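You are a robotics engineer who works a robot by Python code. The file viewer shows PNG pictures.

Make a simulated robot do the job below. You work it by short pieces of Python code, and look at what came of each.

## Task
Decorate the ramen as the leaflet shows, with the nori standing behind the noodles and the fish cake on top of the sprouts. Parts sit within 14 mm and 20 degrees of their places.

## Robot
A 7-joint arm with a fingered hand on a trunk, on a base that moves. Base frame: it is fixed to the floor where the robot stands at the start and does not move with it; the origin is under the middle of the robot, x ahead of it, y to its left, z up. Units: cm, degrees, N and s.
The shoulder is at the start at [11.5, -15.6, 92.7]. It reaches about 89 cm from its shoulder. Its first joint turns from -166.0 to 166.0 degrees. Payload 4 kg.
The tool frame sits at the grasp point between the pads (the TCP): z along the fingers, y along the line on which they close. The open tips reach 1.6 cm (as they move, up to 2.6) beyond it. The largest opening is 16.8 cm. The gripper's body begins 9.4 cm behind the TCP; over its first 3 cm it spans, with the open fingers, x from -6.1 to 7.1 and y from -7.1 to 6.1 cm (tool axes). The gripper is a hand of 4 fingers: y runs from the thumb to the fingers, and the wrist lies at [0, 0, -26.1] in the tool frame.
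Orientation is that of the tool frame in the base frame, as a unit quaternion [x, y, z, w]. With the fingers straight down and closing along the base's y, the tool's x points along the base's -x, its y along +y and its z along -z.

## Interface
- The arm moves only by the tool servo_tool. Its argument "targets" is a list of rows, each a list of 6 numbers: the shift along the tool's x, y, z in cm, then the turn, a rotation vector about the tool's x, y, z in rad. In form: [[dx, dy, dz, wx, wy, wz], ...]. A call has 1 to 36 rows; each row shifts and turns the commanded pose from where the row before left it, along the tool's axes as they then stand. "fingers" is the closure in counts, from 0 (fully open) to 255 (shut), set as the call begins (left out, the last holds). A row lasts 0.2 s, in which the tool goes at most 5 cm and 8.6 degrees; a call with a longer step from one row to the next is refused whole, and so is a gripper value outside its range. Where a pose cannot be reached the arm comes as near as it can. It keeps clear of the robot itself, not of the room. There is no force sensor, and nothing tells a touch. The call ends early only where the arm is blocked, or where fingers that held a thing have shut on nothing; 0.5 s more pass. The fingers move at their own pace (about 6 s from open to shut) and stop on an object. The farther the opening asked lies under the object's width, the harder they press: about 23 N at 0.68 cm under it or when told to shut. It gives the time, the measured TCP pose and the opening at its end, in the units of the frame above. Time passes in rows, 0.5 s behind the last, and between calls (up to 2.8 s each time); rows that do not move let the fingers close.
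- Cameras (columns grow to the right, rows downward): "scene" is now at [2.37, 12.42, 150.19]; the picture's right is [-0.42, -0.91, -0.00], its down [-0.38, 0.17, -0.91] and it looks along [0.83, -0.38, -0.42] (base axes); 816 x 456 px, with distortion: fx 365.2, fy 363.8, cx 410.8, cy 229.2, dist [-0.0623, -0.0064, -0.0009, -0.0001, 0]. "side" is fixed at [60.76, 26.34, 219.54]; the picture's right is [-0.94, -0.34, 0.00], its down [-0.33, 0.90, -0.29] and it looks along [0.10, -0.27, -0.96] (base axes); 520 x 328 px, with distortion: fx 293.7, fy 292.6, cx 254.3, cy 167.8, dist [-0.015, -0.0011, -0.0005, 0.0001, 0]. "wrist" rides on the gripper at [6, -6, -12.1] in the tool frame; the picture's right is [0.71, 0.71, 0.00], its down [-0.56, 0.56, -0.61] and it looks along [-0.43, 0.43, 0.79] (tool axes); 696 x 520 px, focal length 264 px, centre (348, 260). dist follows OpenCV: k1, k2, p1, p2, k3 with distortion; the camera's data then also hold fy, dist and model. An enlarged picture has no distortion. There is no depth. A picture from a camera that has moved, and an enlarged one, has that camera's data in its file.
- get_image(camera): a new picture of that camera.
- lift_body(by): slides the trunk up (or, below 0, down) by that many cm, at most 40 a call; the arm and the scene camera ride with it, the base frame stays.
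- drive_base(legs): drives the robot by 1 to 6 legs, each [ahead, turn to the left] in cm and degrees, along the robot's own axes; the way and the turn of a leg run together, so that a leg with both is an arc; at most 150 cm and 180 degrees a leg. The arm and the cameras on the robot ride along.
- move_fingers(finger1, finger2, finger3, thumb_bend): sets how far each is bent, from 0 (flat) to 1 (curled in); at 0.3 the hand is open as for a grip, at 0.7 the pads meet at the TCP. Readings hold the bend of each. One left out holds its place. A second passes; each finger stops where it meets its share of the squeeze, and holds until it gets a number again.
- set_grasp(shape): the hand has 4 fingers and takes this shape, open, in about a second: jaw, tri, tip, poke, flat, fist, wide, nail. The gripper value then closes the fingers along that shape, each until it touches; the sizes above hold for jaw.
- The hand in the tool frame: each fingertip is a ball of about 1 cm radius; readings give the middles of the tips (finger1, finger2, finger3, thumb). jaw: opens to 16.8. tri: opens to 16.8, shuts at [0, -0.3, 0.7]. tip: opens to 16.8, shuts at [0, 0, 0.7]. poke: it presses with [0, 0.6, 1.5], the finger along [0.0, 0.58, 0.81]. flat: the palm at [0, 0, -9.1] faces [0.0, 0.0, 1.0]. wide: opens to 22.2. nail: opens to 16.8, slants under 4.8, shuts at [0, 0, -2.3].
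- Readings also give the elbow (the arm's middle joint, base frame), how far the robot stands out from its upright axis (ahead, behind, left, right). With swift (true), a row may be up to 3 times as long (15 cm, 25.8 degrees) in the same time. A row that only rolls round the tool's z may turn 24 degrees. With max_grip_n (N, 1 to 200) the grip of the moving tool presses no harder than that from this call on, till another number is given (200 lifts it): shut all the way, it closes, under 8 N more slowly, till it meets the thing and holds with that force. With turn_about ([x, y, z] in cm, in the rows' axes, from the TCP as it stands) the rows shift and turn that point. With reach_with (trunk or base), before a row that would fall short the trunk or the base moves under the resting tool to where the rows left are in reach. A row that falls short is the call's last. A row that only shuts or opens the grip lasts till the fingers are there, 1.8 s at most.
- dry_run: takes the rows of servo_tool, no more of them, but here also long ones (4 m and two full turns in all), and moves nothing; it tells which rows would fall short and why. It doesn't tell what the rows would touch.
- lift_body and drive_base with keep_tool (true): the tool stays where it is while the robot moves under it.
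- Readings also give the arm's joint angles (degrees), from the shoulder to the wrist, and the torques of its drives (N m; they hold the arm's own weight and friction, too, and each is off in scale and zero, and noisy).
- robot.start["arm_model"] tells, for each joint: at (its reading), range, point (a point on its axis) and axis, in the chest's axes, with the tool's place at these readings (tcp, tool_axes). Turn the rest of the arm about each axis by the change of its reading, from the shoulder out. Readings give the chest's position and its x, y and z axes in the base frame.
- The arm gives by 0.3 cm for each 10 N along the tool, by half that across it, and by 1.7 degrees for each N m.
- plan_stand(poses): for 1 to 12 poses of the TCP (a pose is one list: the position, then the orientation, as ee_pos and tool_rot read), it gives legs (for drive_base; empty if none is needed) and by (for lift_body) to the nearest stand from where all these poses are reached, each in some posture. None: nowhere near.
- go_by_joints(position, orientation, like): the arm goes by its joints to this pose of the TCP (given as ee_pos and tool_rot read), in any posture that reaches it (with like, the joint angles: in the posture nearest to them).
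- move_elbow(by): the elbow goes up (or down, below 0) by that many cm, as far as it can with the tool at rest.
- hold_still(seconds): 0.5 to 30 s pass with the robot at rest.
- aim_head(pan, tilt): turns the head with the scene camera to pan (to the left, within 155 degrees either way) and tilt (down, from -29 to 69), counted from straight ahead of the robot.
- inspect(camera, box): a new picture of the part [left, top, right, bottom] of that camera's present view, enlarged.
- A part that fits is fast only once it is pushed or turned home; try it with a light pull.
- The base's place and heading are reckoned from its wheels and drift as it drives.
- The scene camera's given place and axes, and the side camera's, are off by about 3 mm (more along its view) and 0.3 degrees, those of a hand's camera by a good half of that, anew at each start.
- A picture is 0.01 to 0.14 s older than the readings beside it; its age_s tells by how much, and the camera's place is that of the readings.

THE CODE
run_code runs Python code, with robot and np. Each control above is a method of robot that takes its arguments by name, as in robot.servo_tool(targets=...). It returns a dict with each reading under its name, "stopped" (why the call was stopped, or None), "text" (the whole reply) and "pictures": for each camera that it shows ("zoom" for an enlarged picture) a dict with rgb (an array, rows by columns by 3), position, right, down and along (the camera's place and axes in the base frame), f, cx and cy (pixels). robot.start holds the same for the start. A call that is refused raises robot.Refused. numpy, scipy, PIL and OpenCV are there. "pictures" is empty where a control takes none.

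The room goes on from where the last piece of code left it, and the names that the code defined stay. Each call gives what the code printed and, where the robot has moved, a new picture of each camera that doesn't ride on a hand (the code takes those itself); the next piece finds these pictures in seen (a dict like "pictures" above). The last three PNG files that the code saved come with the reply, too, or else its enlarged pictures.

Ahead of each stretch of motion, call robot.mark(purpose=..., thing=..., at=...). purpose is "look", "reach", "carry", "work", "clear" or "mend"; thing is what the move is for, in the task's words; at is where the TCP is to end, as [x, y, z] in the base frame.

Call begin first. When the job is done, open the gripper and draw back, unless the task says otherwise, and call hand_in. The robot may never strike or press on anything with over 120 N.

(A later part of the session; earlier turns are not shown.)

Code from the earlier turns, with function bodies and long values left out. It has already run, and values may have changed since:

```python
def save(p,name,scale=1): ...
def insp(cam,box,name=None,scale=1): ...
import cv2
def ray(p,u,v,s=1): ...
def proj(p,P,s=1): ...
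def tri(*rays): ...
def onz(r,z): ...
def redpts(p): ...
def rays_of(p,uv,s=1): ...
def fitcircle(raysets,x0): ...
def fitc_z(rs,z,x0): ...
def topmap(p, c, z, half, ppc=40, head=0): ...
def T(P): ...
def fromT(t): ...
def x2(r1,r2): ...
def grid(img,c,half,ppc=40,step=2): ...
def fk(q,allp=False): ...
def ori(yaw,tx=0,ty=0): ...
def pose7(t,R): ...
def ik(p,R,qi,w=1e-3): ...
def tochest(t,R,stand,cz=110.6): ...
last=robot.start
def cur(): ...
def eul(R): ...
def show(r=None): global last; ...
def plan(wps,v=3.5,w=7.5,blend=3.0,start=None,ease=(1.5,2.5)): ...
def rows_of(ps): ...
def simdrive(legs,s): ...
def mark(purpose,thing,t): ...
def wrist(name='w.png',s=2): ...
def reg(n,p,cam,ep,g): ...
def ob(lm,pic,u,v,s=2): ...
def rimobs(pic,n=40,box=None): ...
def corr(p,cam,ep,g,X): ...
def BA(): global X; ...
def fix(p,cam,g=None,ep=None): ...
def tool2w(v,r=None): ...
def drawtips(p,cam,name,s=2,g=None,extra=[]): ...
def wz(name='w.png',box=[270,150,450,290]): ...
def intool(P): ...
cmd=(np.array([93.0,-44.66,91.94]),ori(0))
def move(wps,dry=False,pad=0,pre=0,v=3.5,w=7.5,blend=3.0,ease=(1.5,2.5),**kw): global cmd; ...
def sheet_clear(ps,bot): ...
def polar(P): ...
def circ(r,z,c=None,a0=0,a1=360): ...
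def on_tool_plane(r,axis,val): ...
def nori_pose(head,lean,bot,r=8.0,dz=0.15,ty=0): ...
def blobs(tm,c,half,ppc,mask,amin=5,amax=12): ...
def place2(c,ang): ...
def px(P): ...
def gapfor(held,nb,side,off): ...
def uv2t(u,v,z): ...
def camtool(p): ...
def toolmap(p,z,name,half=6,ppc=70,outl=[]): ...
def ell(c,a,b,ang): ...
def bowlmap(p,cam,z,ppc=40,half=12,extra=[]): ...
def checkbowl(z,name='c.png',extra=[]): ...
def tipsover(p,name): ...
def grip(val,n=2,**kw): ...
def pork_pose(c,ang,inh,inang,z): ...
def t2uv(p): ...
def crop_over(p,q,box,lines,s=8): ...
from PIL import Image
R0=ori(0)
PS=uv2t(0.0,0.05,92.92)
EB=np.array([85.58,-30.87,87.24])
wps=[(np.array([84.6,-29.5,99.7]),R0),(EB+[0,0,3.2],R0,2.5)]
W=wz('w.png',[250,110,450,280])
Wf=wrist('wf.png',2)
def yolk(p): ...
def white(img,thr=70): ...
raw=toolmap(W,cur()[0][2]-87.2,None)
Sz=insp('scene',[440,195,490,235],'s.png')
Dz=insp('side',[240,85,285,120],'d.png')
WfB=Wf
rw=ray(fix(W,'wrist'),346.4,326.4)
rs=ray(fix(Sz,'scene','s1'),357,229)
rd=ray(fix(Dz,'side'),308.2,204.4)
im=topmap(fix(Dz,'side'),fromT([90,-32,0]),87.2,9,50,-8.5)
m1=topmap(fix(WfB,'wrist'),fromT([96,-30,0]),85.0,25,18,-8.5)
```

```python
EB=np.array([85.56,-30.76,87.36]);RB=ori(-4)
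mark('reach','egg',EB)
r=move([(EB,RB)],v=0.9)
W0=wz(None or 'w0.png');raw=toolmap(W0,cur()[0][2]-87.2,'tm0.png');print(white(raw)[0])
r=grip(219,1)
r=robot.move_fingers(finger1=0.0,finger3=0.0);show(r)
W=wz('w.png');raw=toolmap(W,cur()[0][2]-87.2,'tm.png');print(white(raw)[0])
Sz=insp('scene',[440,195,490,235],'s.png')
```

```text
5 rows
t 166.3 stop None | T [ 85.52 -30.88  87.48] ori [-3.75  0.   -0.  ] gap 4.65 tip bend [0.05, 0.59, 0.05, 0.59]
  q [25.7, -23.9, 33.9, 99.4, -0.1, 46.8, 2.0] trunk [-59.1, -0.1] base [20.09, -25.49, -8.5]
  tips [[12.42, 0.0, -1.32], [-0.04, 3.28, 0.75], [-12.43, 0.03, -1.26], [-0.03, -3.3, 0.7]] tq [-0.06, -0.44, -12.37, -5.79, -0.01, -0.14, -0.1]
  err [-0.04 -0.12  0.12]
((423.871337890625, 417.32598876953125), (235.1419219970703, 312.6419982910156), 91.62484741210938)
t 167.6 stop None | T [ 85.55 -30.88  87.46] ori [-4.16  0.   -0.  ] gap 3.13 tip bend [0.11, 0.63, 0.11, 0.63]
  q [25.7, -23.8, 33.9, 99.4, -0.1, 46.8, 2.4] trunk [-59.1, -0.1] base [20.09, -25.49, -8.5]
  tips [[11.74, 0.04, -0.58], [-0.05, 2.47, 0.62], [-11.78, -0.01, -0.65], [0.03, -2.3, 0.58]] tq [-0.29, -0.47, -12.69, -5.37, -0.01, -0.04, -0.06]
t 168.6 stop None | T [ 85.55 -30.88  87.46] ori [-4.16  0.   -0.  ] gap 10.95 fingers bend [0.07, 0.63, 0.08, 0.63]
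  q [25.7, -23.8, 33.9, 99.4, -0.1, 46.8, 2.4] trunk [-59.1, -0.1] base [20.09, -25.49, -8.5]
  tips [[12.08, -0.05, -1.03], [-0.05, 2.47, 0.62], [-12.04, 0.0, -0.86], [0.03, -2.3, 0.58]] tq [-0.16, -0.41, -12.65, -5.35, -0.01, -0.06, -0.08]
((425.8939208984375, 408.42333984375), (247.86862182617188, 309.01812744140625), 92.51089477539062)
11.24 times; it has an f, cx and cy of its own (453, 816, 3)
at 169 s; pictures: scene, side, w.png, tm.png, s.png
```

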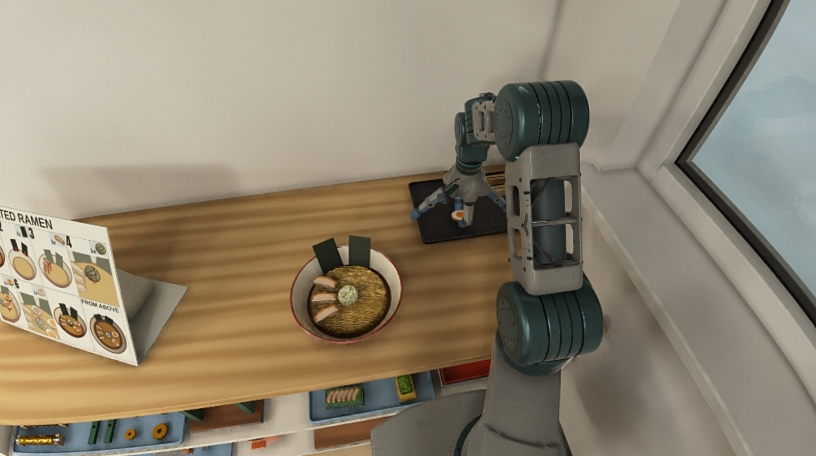

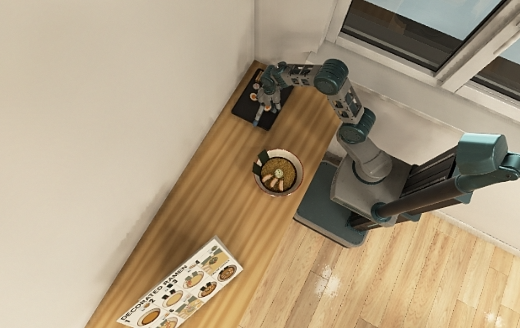

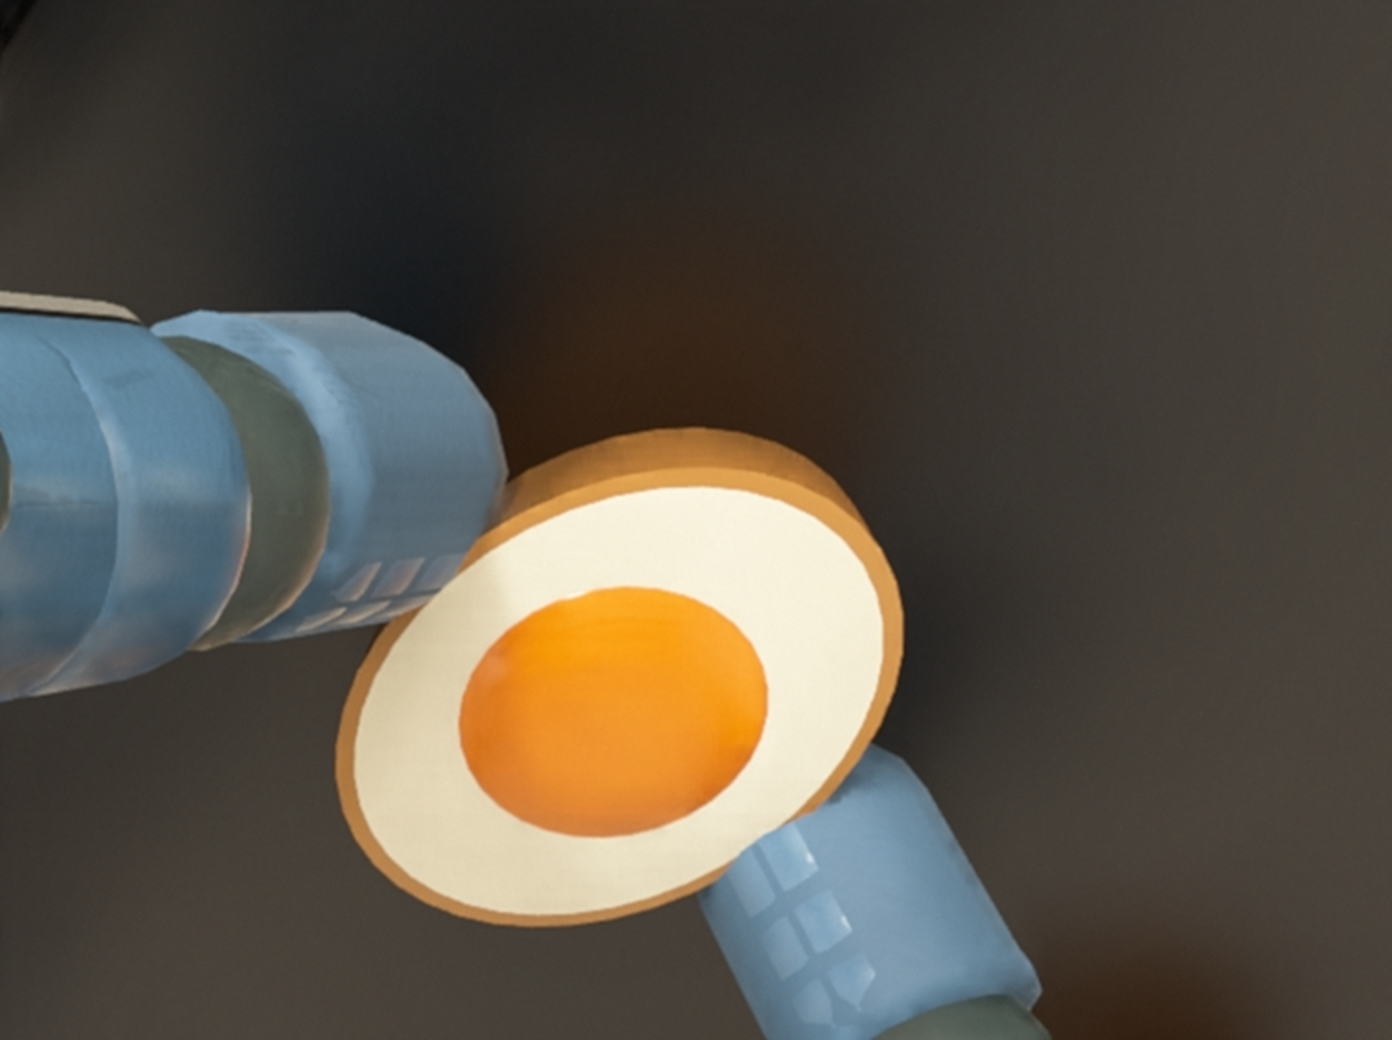

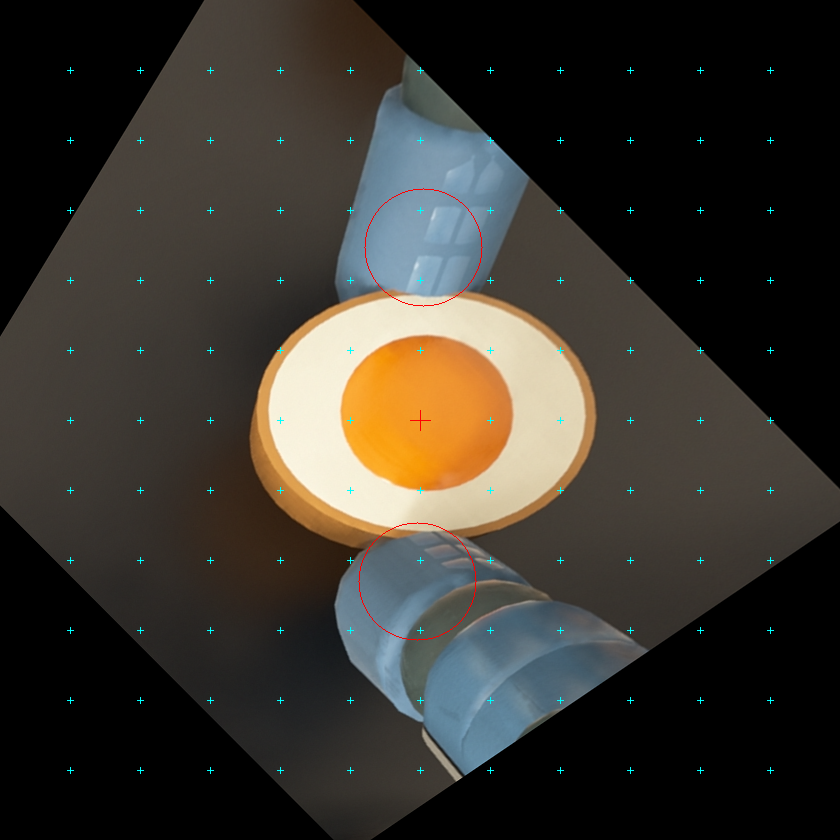

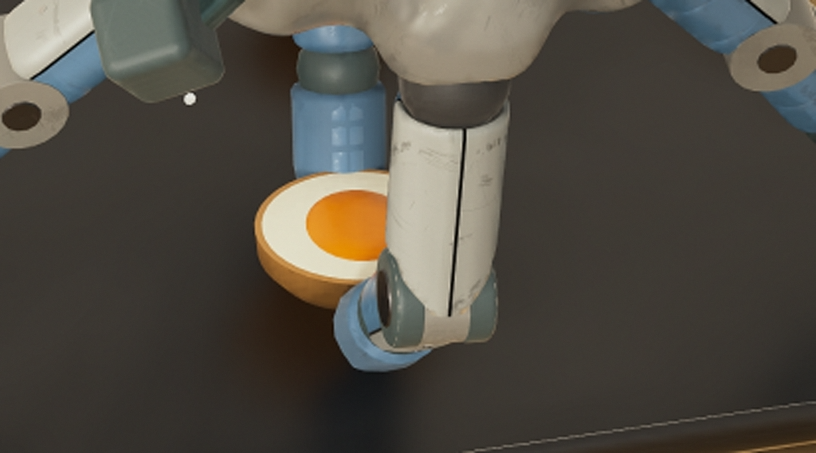

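```python
PE2=uv2t(3.72,-3.76,93.03);RE2=ori(-43)
mark('carry','egg',PE2)
r=move([(EB+[0,0,1.8],RB)],v=0.8)
W=wz('w.png');raw=toolmap(W,0.26,'tm.png');print(white(raw)[0])
```

```text
4 rows
t 169.7 stop None | T [ 85.55 -30.97  89.1 ] ori [-4.25  0.   -0.  ] gap 10.96 fingers bend [0.07, 0.63, 0.08, 0.63]
  q [25.5, -23.6, 31.6, 99.0, -0.1, 49.5, 2.3] trunk [-59.1, -0.1] base [20.09, -25.49, -8.5]
  tips [[12.08, -0.05, -1.03], [-0.05, 2.47, 0.62], [-12.04, 0.0, -0.86], [0.03, -2.3, 0.58]] tq [-0.33, -0.22, -12.24, -5.84, -0.04, 0.04, -0.05]
  err [-0.01 -0.21 -0.06]
((425.72900390625, 408.3147888183594), (248.0951690673828, 308.80438232421875), 92.63445281982422)
at 170 s; pictures: scene, side, w.png, tm.png
```

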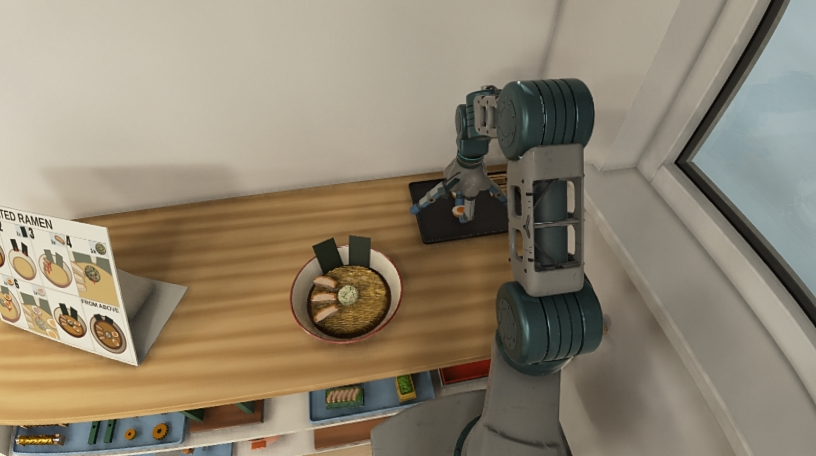

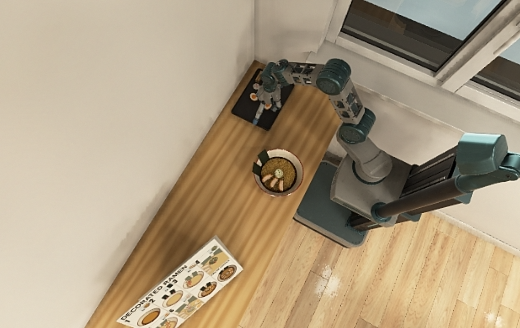

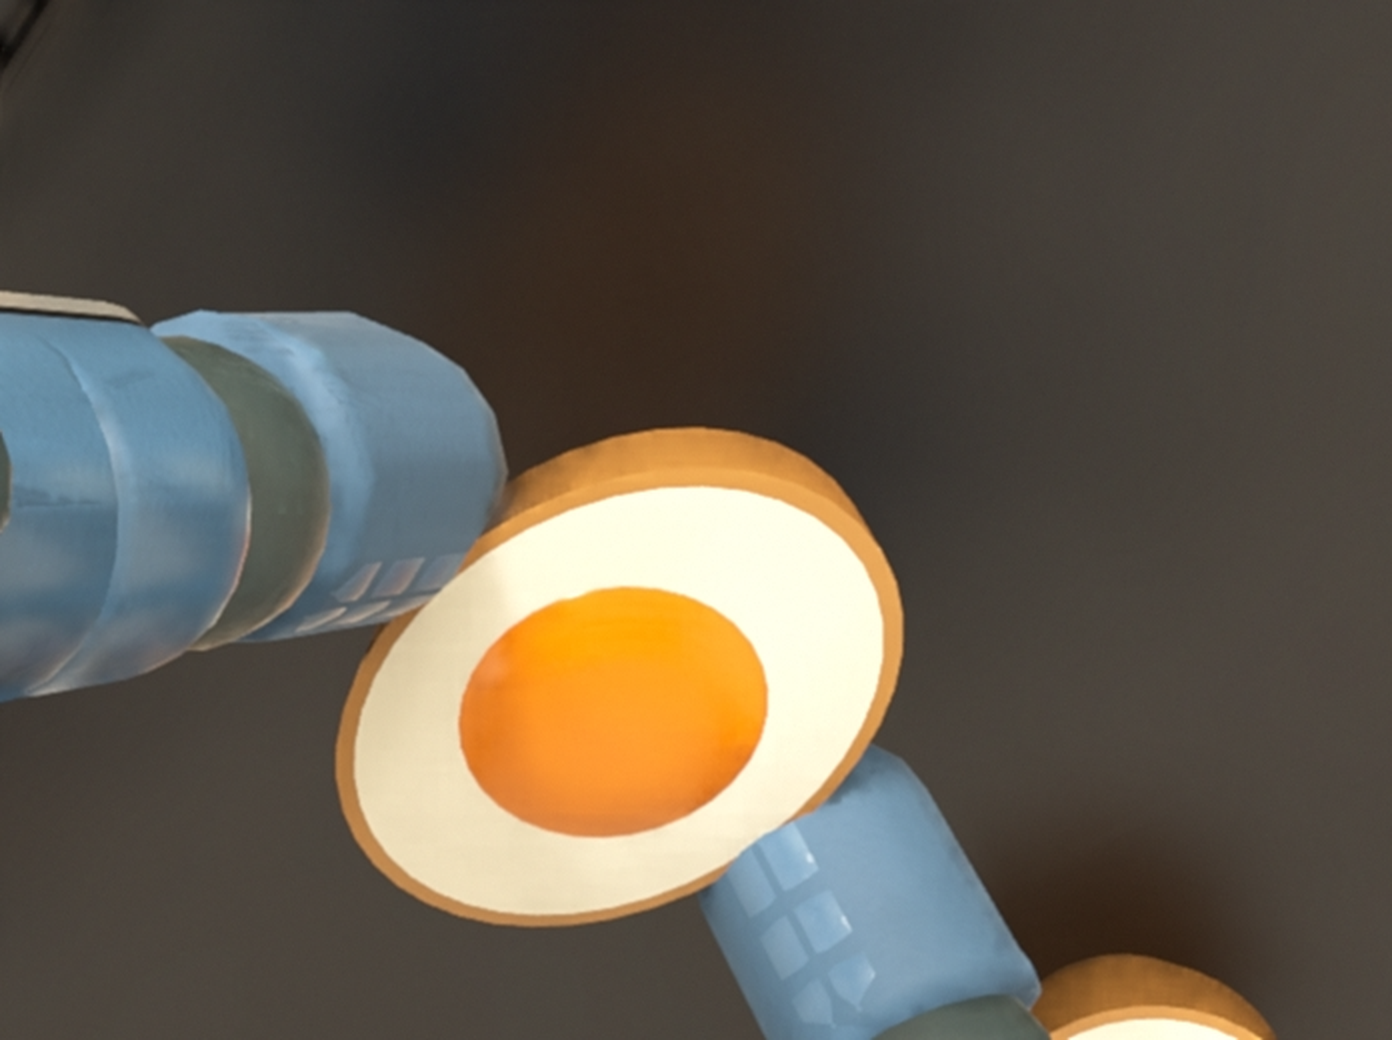

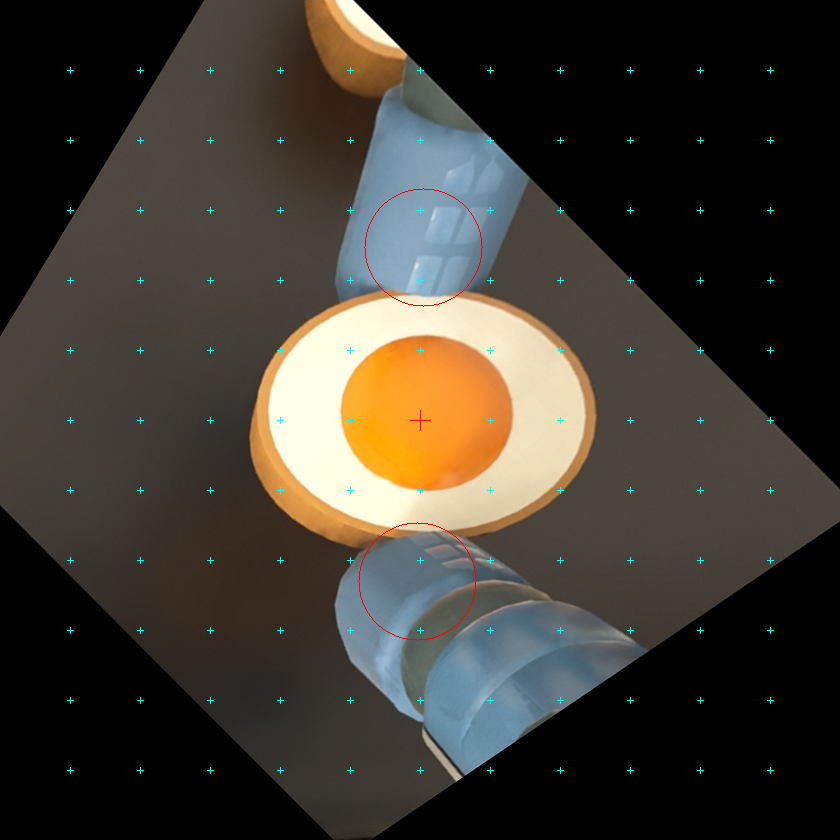

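```python
wps=[(np.array([84.3,-29.4,99.7]),ori(-10)),(PE2+[0.7,-0.7,6.67],RE2),(PE2+[0,0,1.6],RE2,2.0)]
move(wps,dry=True)
r=move(wps)
W=wz('w.png');raw=toolmap(W,0.26,None);print(white(raw)[0])
Wf=wrist('wf.png',2)
a,b=checkbowl(cur()[0][2]-0.26,'c.png')
```

```text
16 rows
every row is in reach
fingertips at the last pose, as now bent (base frame): [[68.9, -6.4, 95.6], [61.0, -15.9, 94.0], [50.0, -21.4, 95.5], [58.0, -12.1, 94.0]]
16 rows
t 173.3 stop None | T [60.68 -4.97 94.59] ori [-43.07   0.    -0.  ] gap 10.96 fingers bend [0.07, 0.63, 0.08, 0.63]
  q [-3.6, -44.9, -11.8, 143.7, 0.0, 48.2, 91.5] trunk [-59.1, -0.1] base [20.09, -25.49, -8.5]
  tips [[12.08, -0.05, -1.03], [-0.05, 2.47, 0.62], [-12.04, 0.0, -0.86], [0.03, -2.3, 0.58]] tq [0.51, -0.11, -4.13, -5.48, -0.08, -0.07, -0.11]
  err [-0.18 -0.02 -0.04]
((426.7127990722656, 412.6225891113281), (233.5670928955078, 313.5478210449219), 91.83308410644531)
at 173 s; pictures: scene, side, w.png, wf.png, c.png
```

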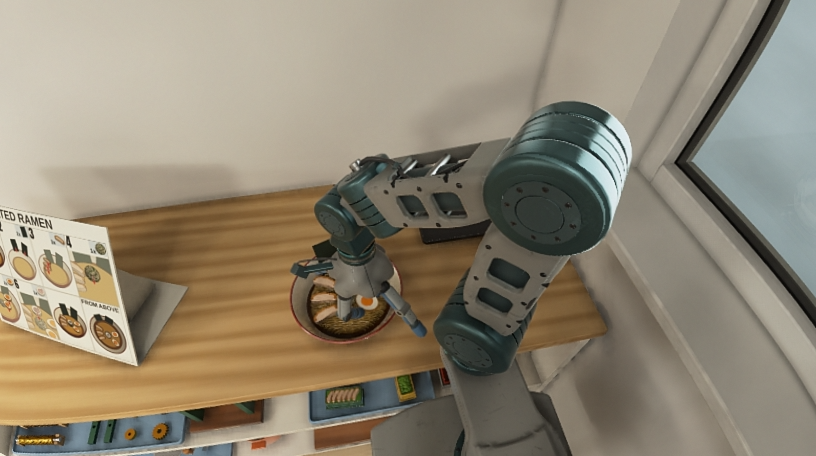

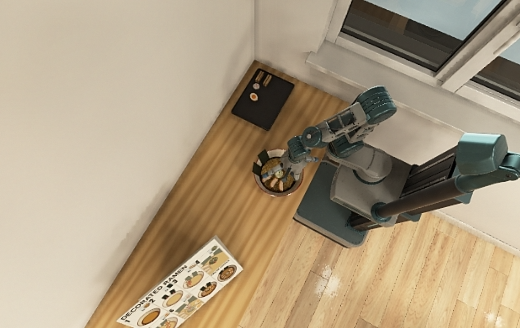

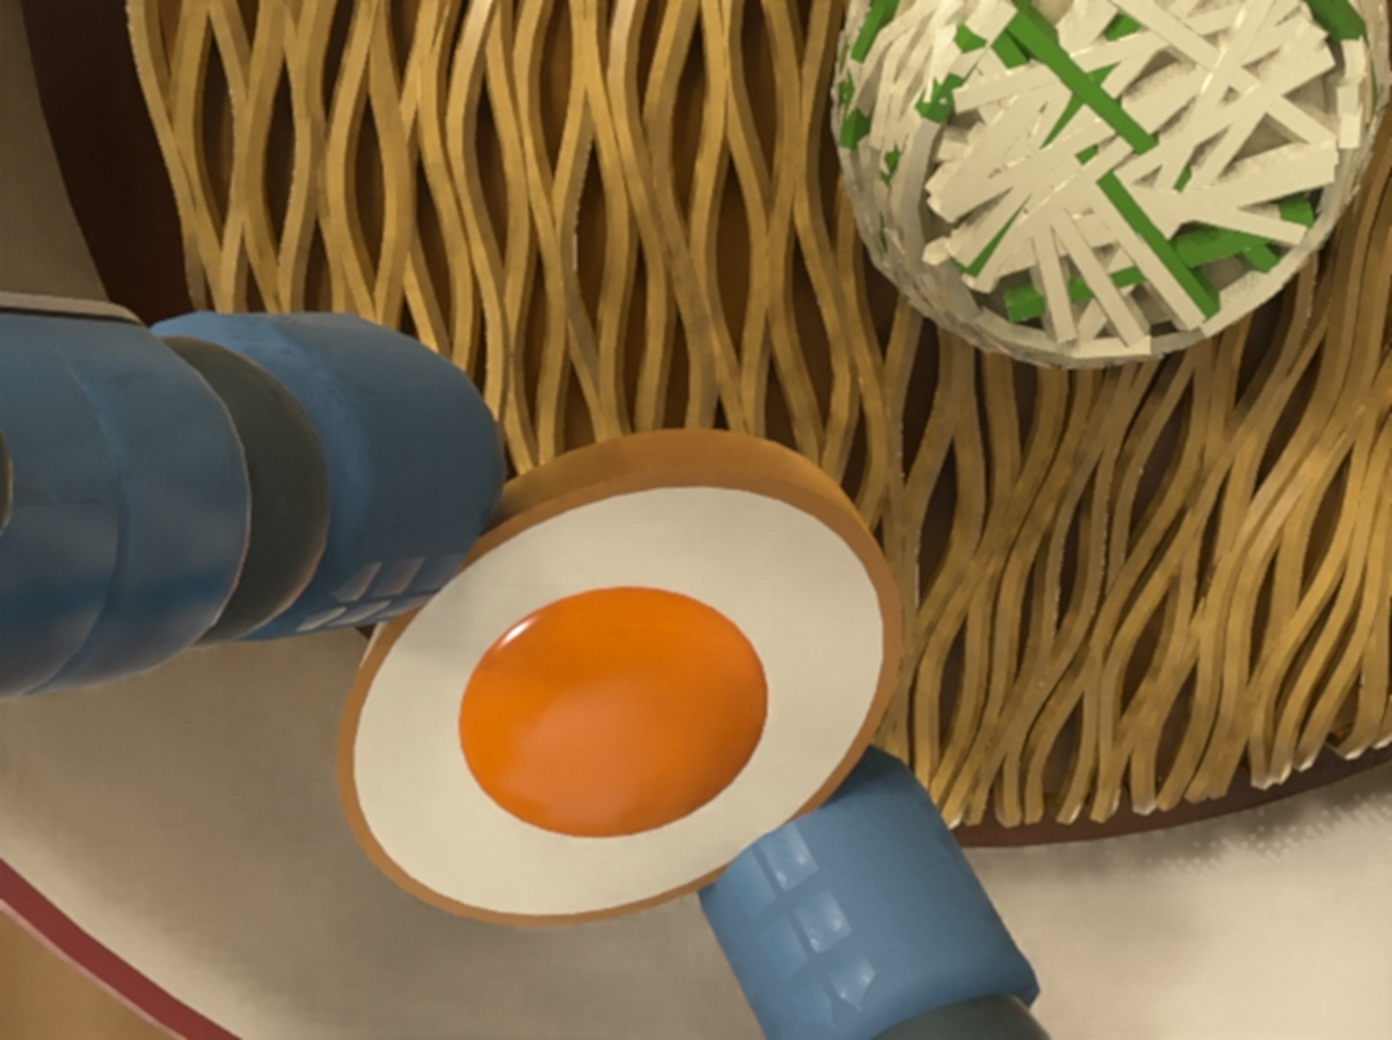

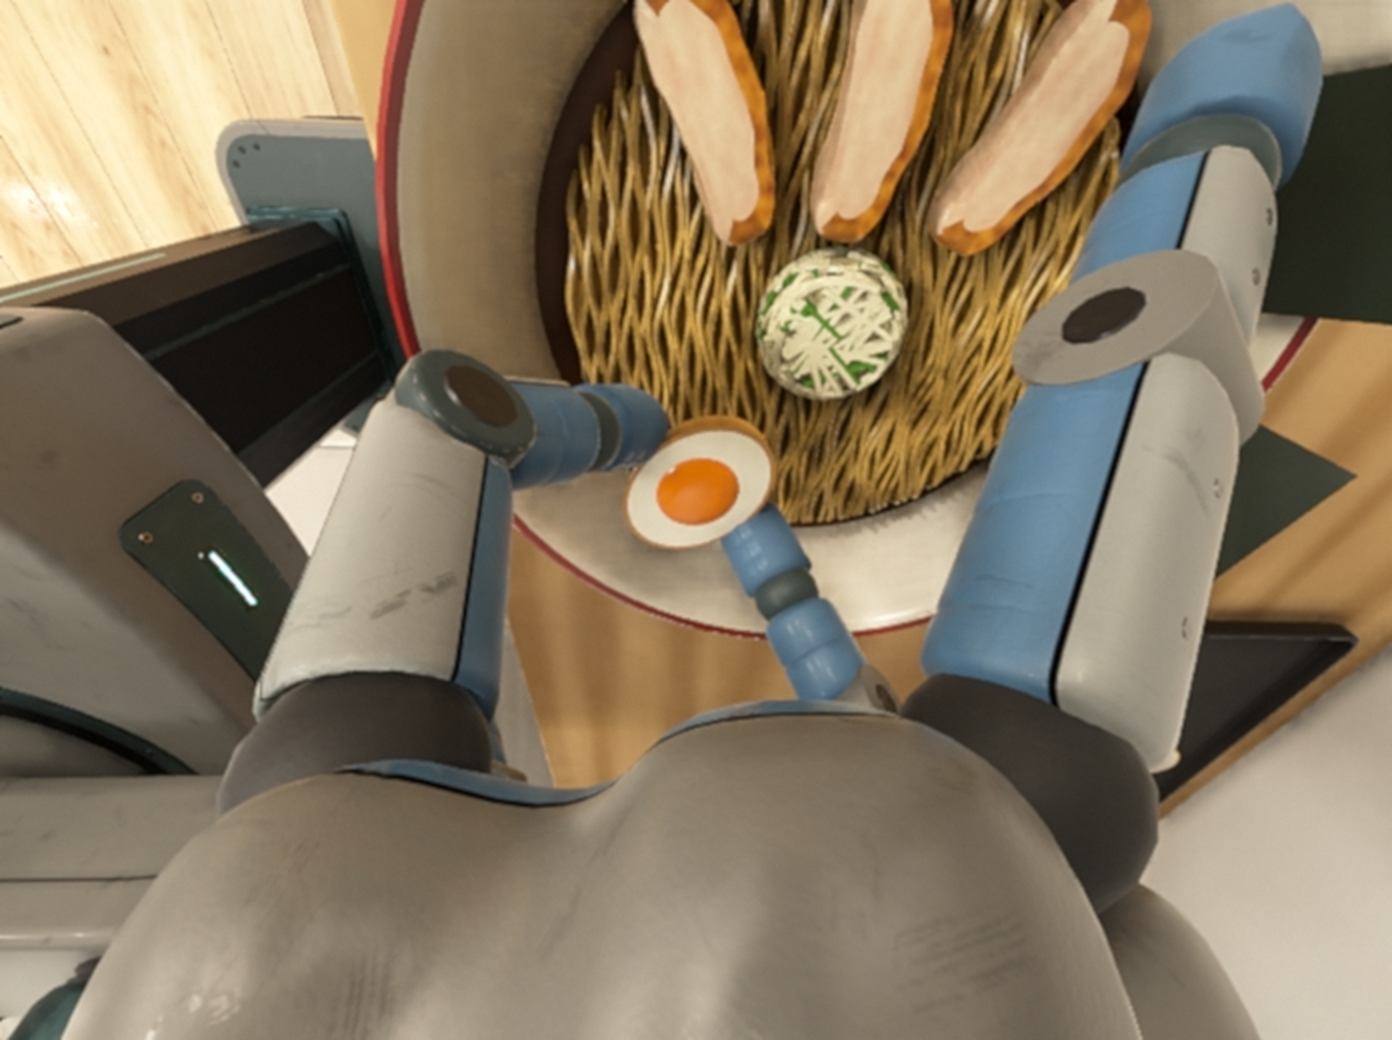

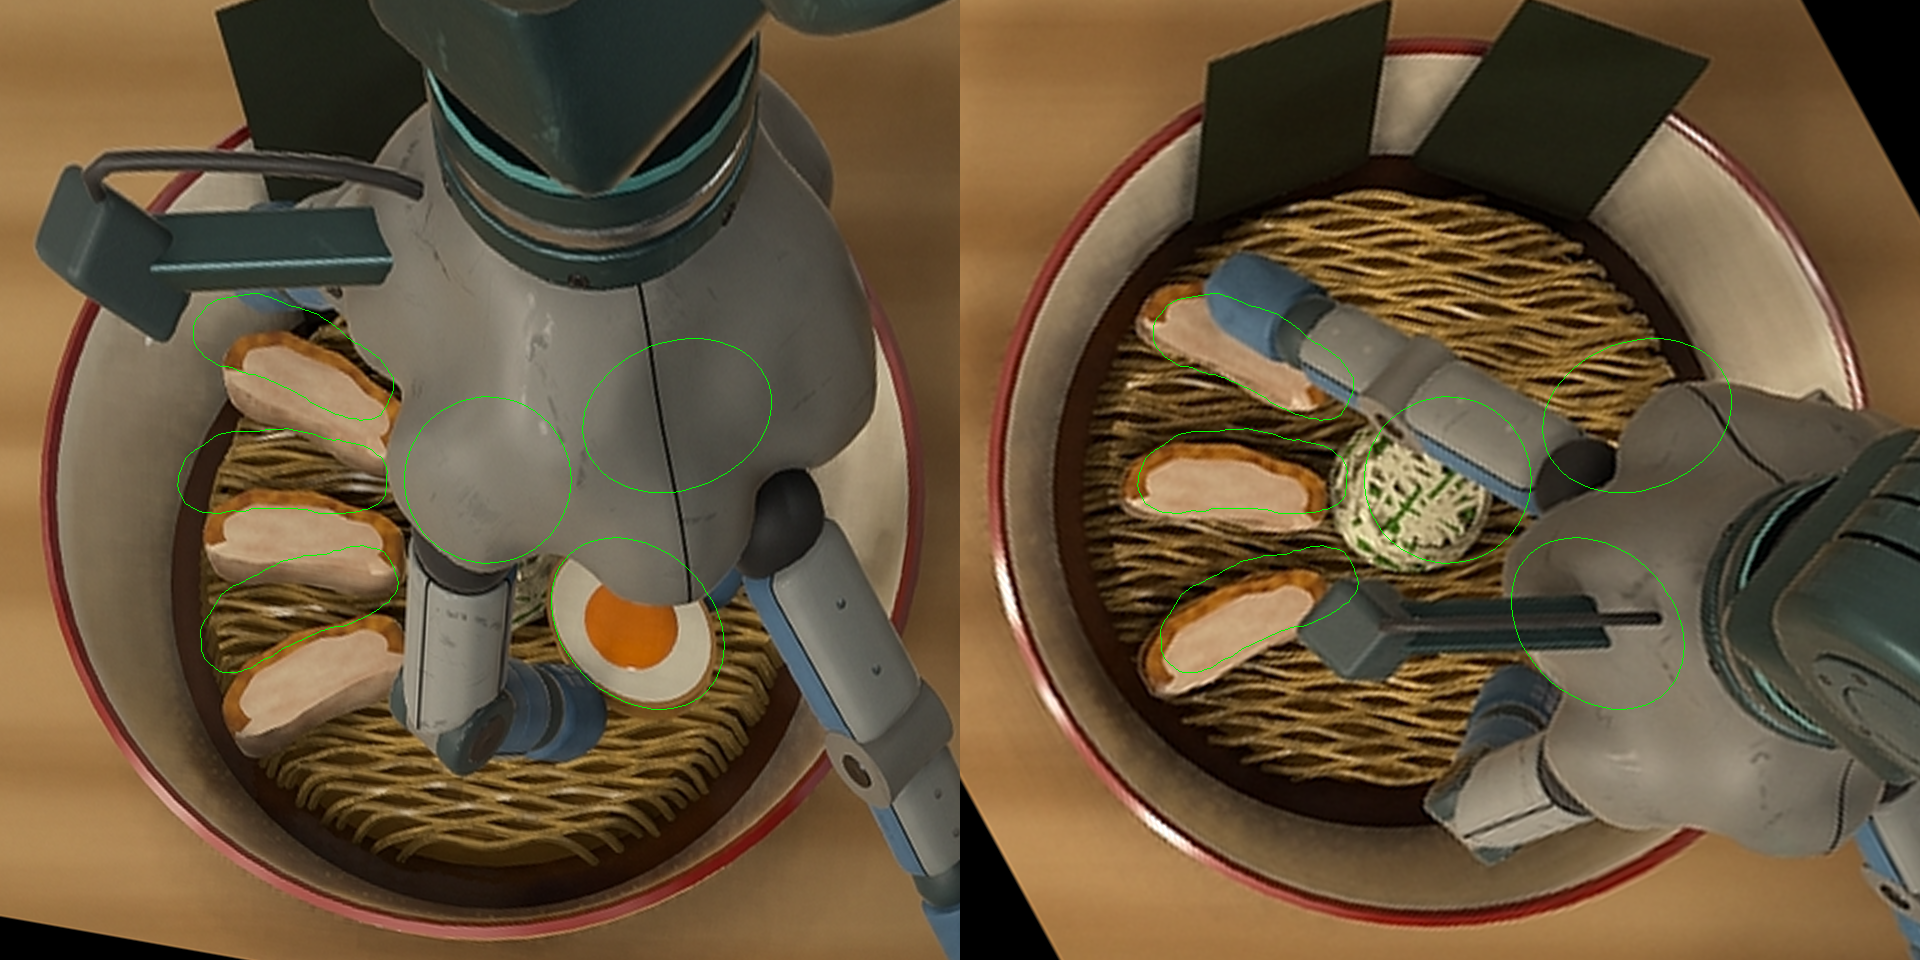

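```python
PE2=uv2t(3.78,-3.70,93.0)
mark('carry','egg',PE2)
r=move([(PE2,RE2)],v=0.5)
W=wz('w0.png');raw=toolmap(W,0.26,'tm0.png');print(white(raw)[0])
mark('clear','egg',PE2+[0,0,6.7])
r=grip(193,1)
W=wz('w.png');raw=toolmap(W,0.26,'tm.png');print(white(raw)[0])
Sz=insp('scene',[320,270,420,345],'s.png')
```

```text
5 rows
t 174.8 stop None | T [60.87 -5.09 93.06] ori [-42.96   0.    -0.  ] gap 10.96 fingers bend [0.07, 0.63, 0.08, 0.63]
  q [3.9, -55.6, -5.4, 141.5, 0.0, 44.0, 94.7] trunk [-59.1, -0.1] base [20.09, -25.49, -8.5]
  tips [[12.08, -0.05, -1.03], [-0.05, 2.47, 0.62], [-12.04, 0.0, -0.86], [0.03, -2.3, 0.58]] tq [0.0, -0.48, -5.24, -5.29, -0.1, -0.21, -0.1]
  err [-0.05 -0.08  0.06]
((426.28997802734375, 410.5003662109375), (227.8514404296875, 315.9601135253906), 91.03168487548828)
t 176.1 stop None | T [60.89 -5.09 93.06] ori [-42.96  -0.04  -0.11] gap 4.19 tip bend [0.05, 0.6, 0.05, 0.6]
  q [3.9, -55.5, -5.4, 141.5, -0.1, 44.0, 94.6] trunk [-59.1, -0.1] base [20.09, -25.49, -8.5]
  tips [[12.37, -0.09, -1.21], [0.0, 2.99, 0.66], [-12.36, 0.0, -1.18], [-0.04, -2.9, 0.6]] tq [-0.14, -0.38, -5.09, -5.31, -0.04, -0.12, -0.06]
((425.63983154296875, 416.7381896972656), (233.2645721435547, 310.5489196777344), 91.59598541259766)
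5.91 times; it has an f, cx and cy of its own (453, 816, 3)
at 176 s; pictures: scene, side, w.png, tm.png, s.png
```

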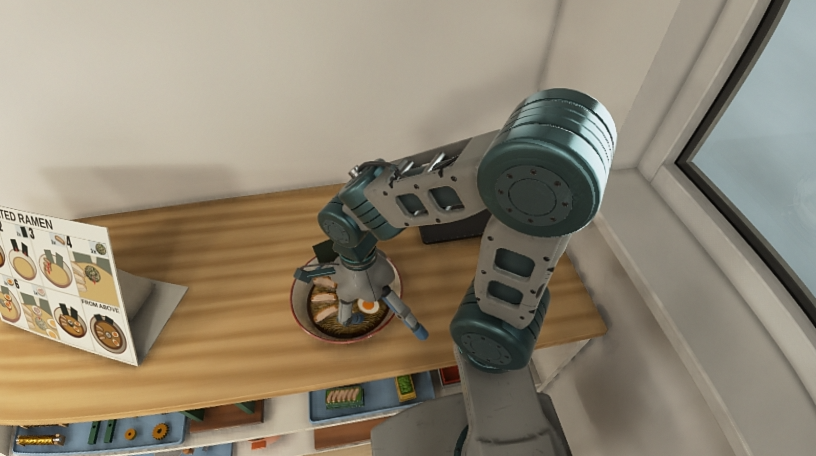

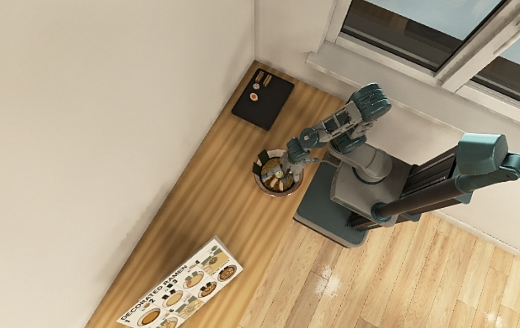

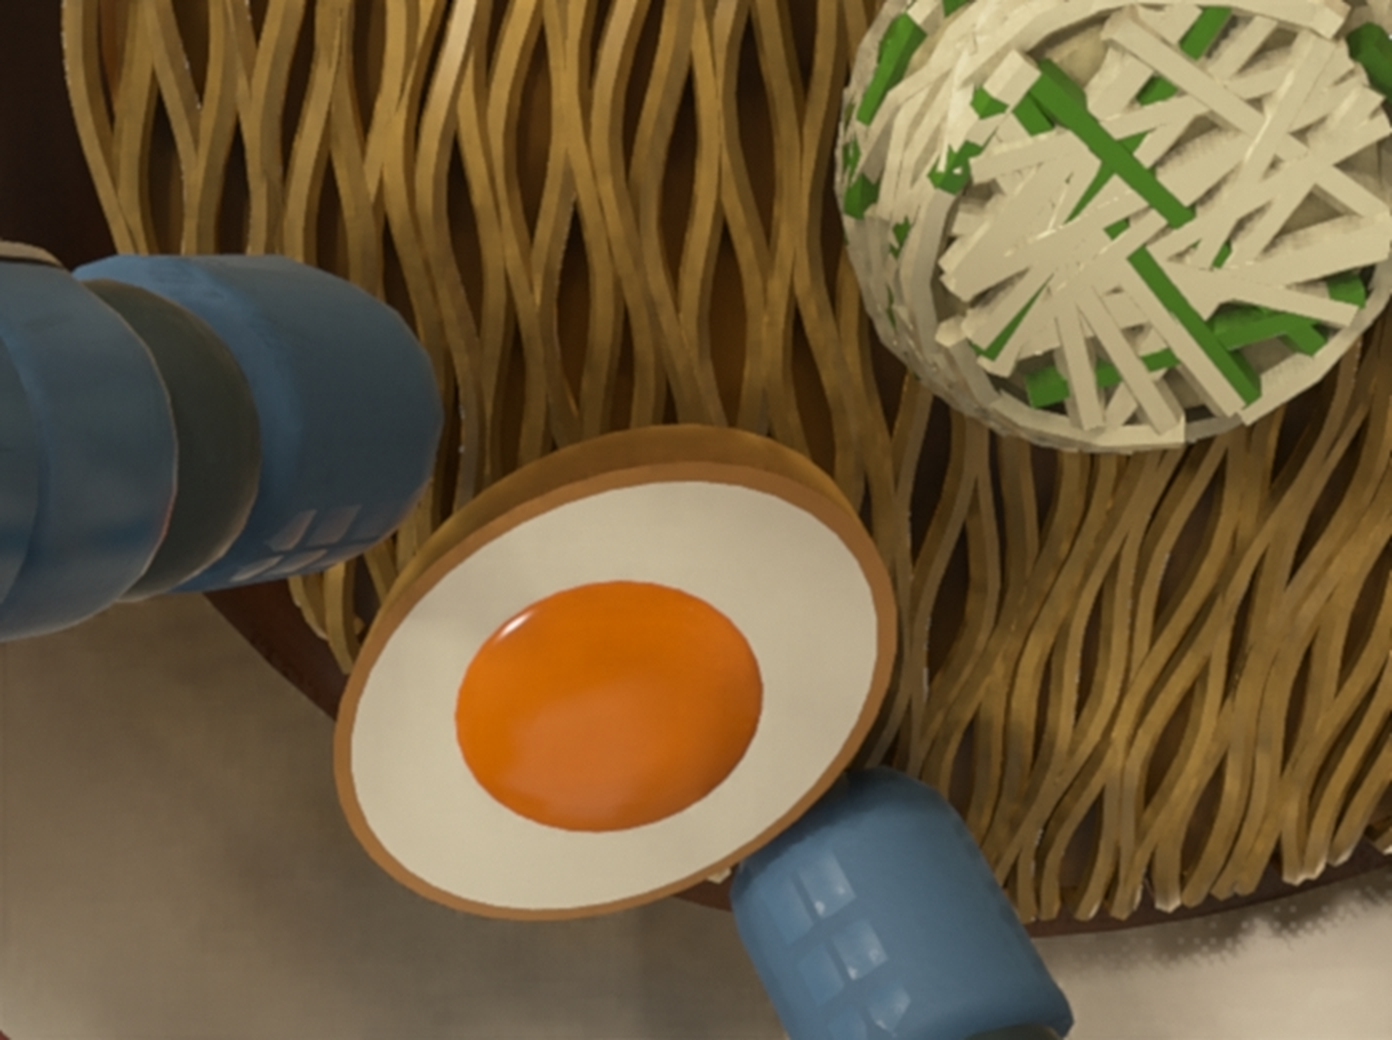

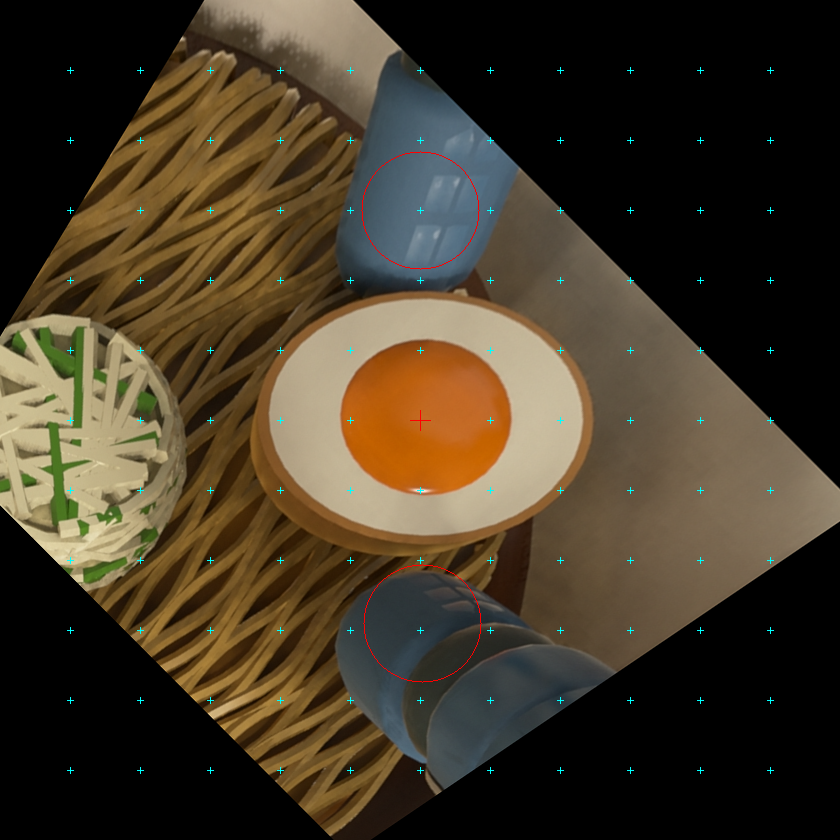

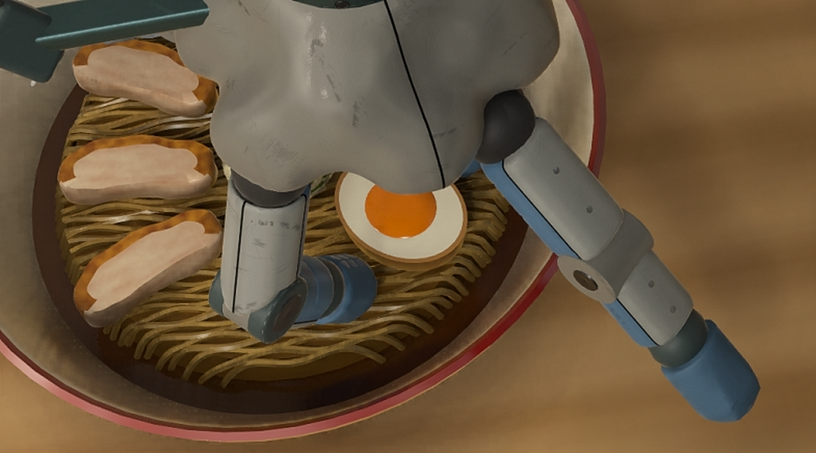

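```python
Dz=insp('side',[235,68,295,106],'d.png')
im=topmap(fix(Dz,'side'),fromT([95,-36,0]),87.2,9,50,-8.5);print(white(im));Image.fromarray(im).save('m.png')
for e in white(im): print('fw',95+(450-e[0][1])/50,'lf',-36-(e[0][0]-450)/50,np.array(e[1])/50,e[2])
EA=np.array([94.55,-32.55,87.36])
sv=cmd
for yaw in (50,55):
    RA=ori(yaw)
    ps=move([(PE2+[0,0,6.7],RE2),(np.array([92.5,-31.0,99.0]),RA),(EA+[0,0,3.1],RA),(EA,RA)],dry=True,v=4.5)
    print([np.round(EA+RA@np.array(t_),2) for t_ in last['fingertips']])
```

```text
8.56 times; it has an f, cx and cy of its own (327, 520, 3)
[((278.5259094238281, 472.6805725097656), (163.25930786132812, 218.16708374023438), 29.16545295715332), ((576.9088745117188, 380.98431396484375), (158.90158081054688, 173.3867645263672), 57.2152214050293)]
fw 94.54638854980469 lf -32.57051818847656 [3.27 4.36] 29.16545295715332
fw 96.38031372070313 lf -38.538177490234375 [3.18 3.47] 57.2152214050293
18 rows
every row is in reach
fingertips at the last pose, as now bent (base frame): [[80.5, -37.0, 88.5], [90.8, -44.3, 86.6], [96.8, -55.6, 88.5], [86.4, -48.2, 86.7]]
[array([ 85.02, -24.67,  88.57]), array([ 96.47, -30.26,  86.7 ]), array([104.02, -40.49,  88.54]), array([ 92.72, -34.8 ,  86.76])]
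19 rows
every row is in reach
fingertips at the last pose, as now bent (base frame): [[79.7, -37.8, 88.6], [90.7, -44.1, 86.7], [97.6, -54.8, 88.6], [86.6, -48.4, 86.8]]
[array([ 84.37, -25.53,  88.57]), array([ 96.26, -30.1 ,  86.7 ]), array([104.67, -39.64,  88.54]), array([ 92.92, -34.95,  86.76])]
at 176 s; pictures: scene, side, d.png, m.png
```

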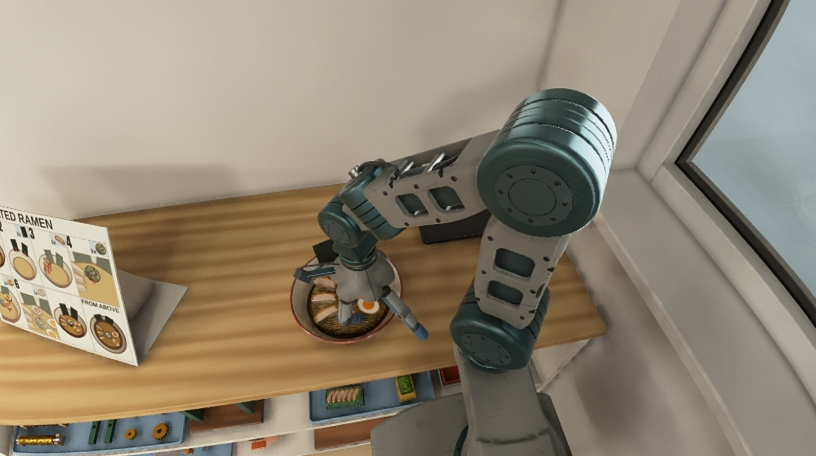

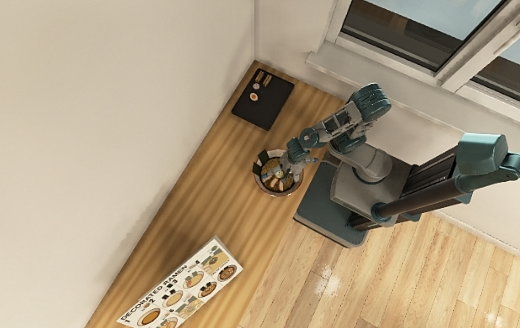

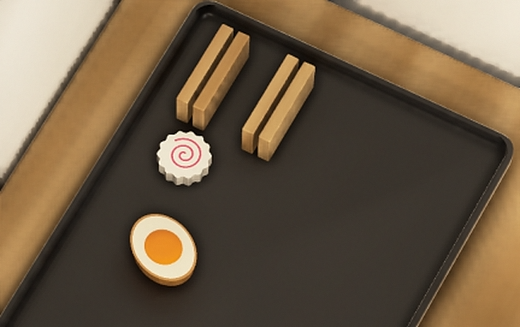

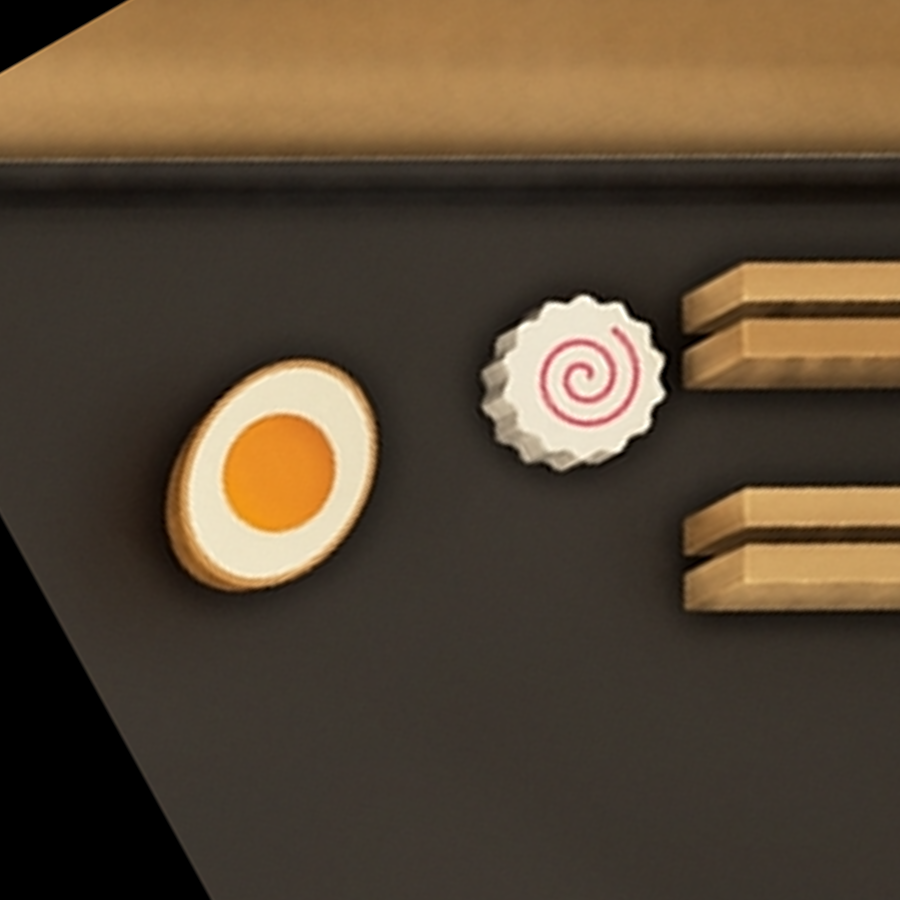

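```python
r=move([(PE2+[0,0,6.7],RE2)],ease=(2.0,1.0),fingers=184)
RA=ori(50)
mark('reach','egg',EA)
wps=[(np.array([92.8,-31.2,99.0]),RA),(EA+[-0.1,0,3.1],RA,2.5)]
r=move(wps,v=4.0)
W=wz('w.png',[250,110,450,280]);raw=toolmap(W,cur()[0][2]-87.2,'tm.png');print(white(raw)[0])
Dz=insp('side',[225,55,305,115],'d.png',2)
a,b=checkbowl(92.75,'c.png')
```

```text
4 rows
t 177.4 stop None | T [60.85 -4.99 99.73] ori [-42.96   0.11  -0.04] gap 4.79 tip bend [0.05, 0.59, 0.04, 0.59]
  q [7.0, -59.6, -12.6, 132.8, -0.1, 59.8, 95.7] trunk [-59.1, -0.1] base [20.09, -25.49, -8.5]
  tips [[12.4, 0.07, -1.19], [-0.01, 3.33, 0.63], [-12.43, -0.02, -1.28], [-0.02, -3.23, 0.63]] tq [-0.5, -0.17, -4.22, -5.95, 0.07, -0.12, -0.08]
  err [-0.07  0.02  0.03]
18 rows
t 181.5 stop None | T [ 94.42 -32.59  90.48] ori [49.98  0.2  -0.16] gap 4.79 tip bend [0.05, 0.59, 0.04, 0.58]
  q [27.9, -25.1, 50.2, 63.4, 0.2, 66.7, -53.1] trunk [-59.1, -0.1] base [20.09, -25.49, -8.5]
  tips [[12.4, 0.07, -1.19], [-0.01, 3.33, 0.63], [-12.43, -0.02, -1.28], [-0.02, -3.23, 0.63]] tq [-0.28, -0.53, -15.17, -6.58, 0.09, -0.14, -0.02]
  err [-0.03 -0.04  0.02]
((428.1615295410156, 408.986572265625), (233.12513732910156, 310.595947265625), 79.49742126464844)
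5.42 times; it has an f, cx and cy of its own (327, 520, 3)
at 181 s; pictures: scene, side, tm.png, d.png, c.png
```

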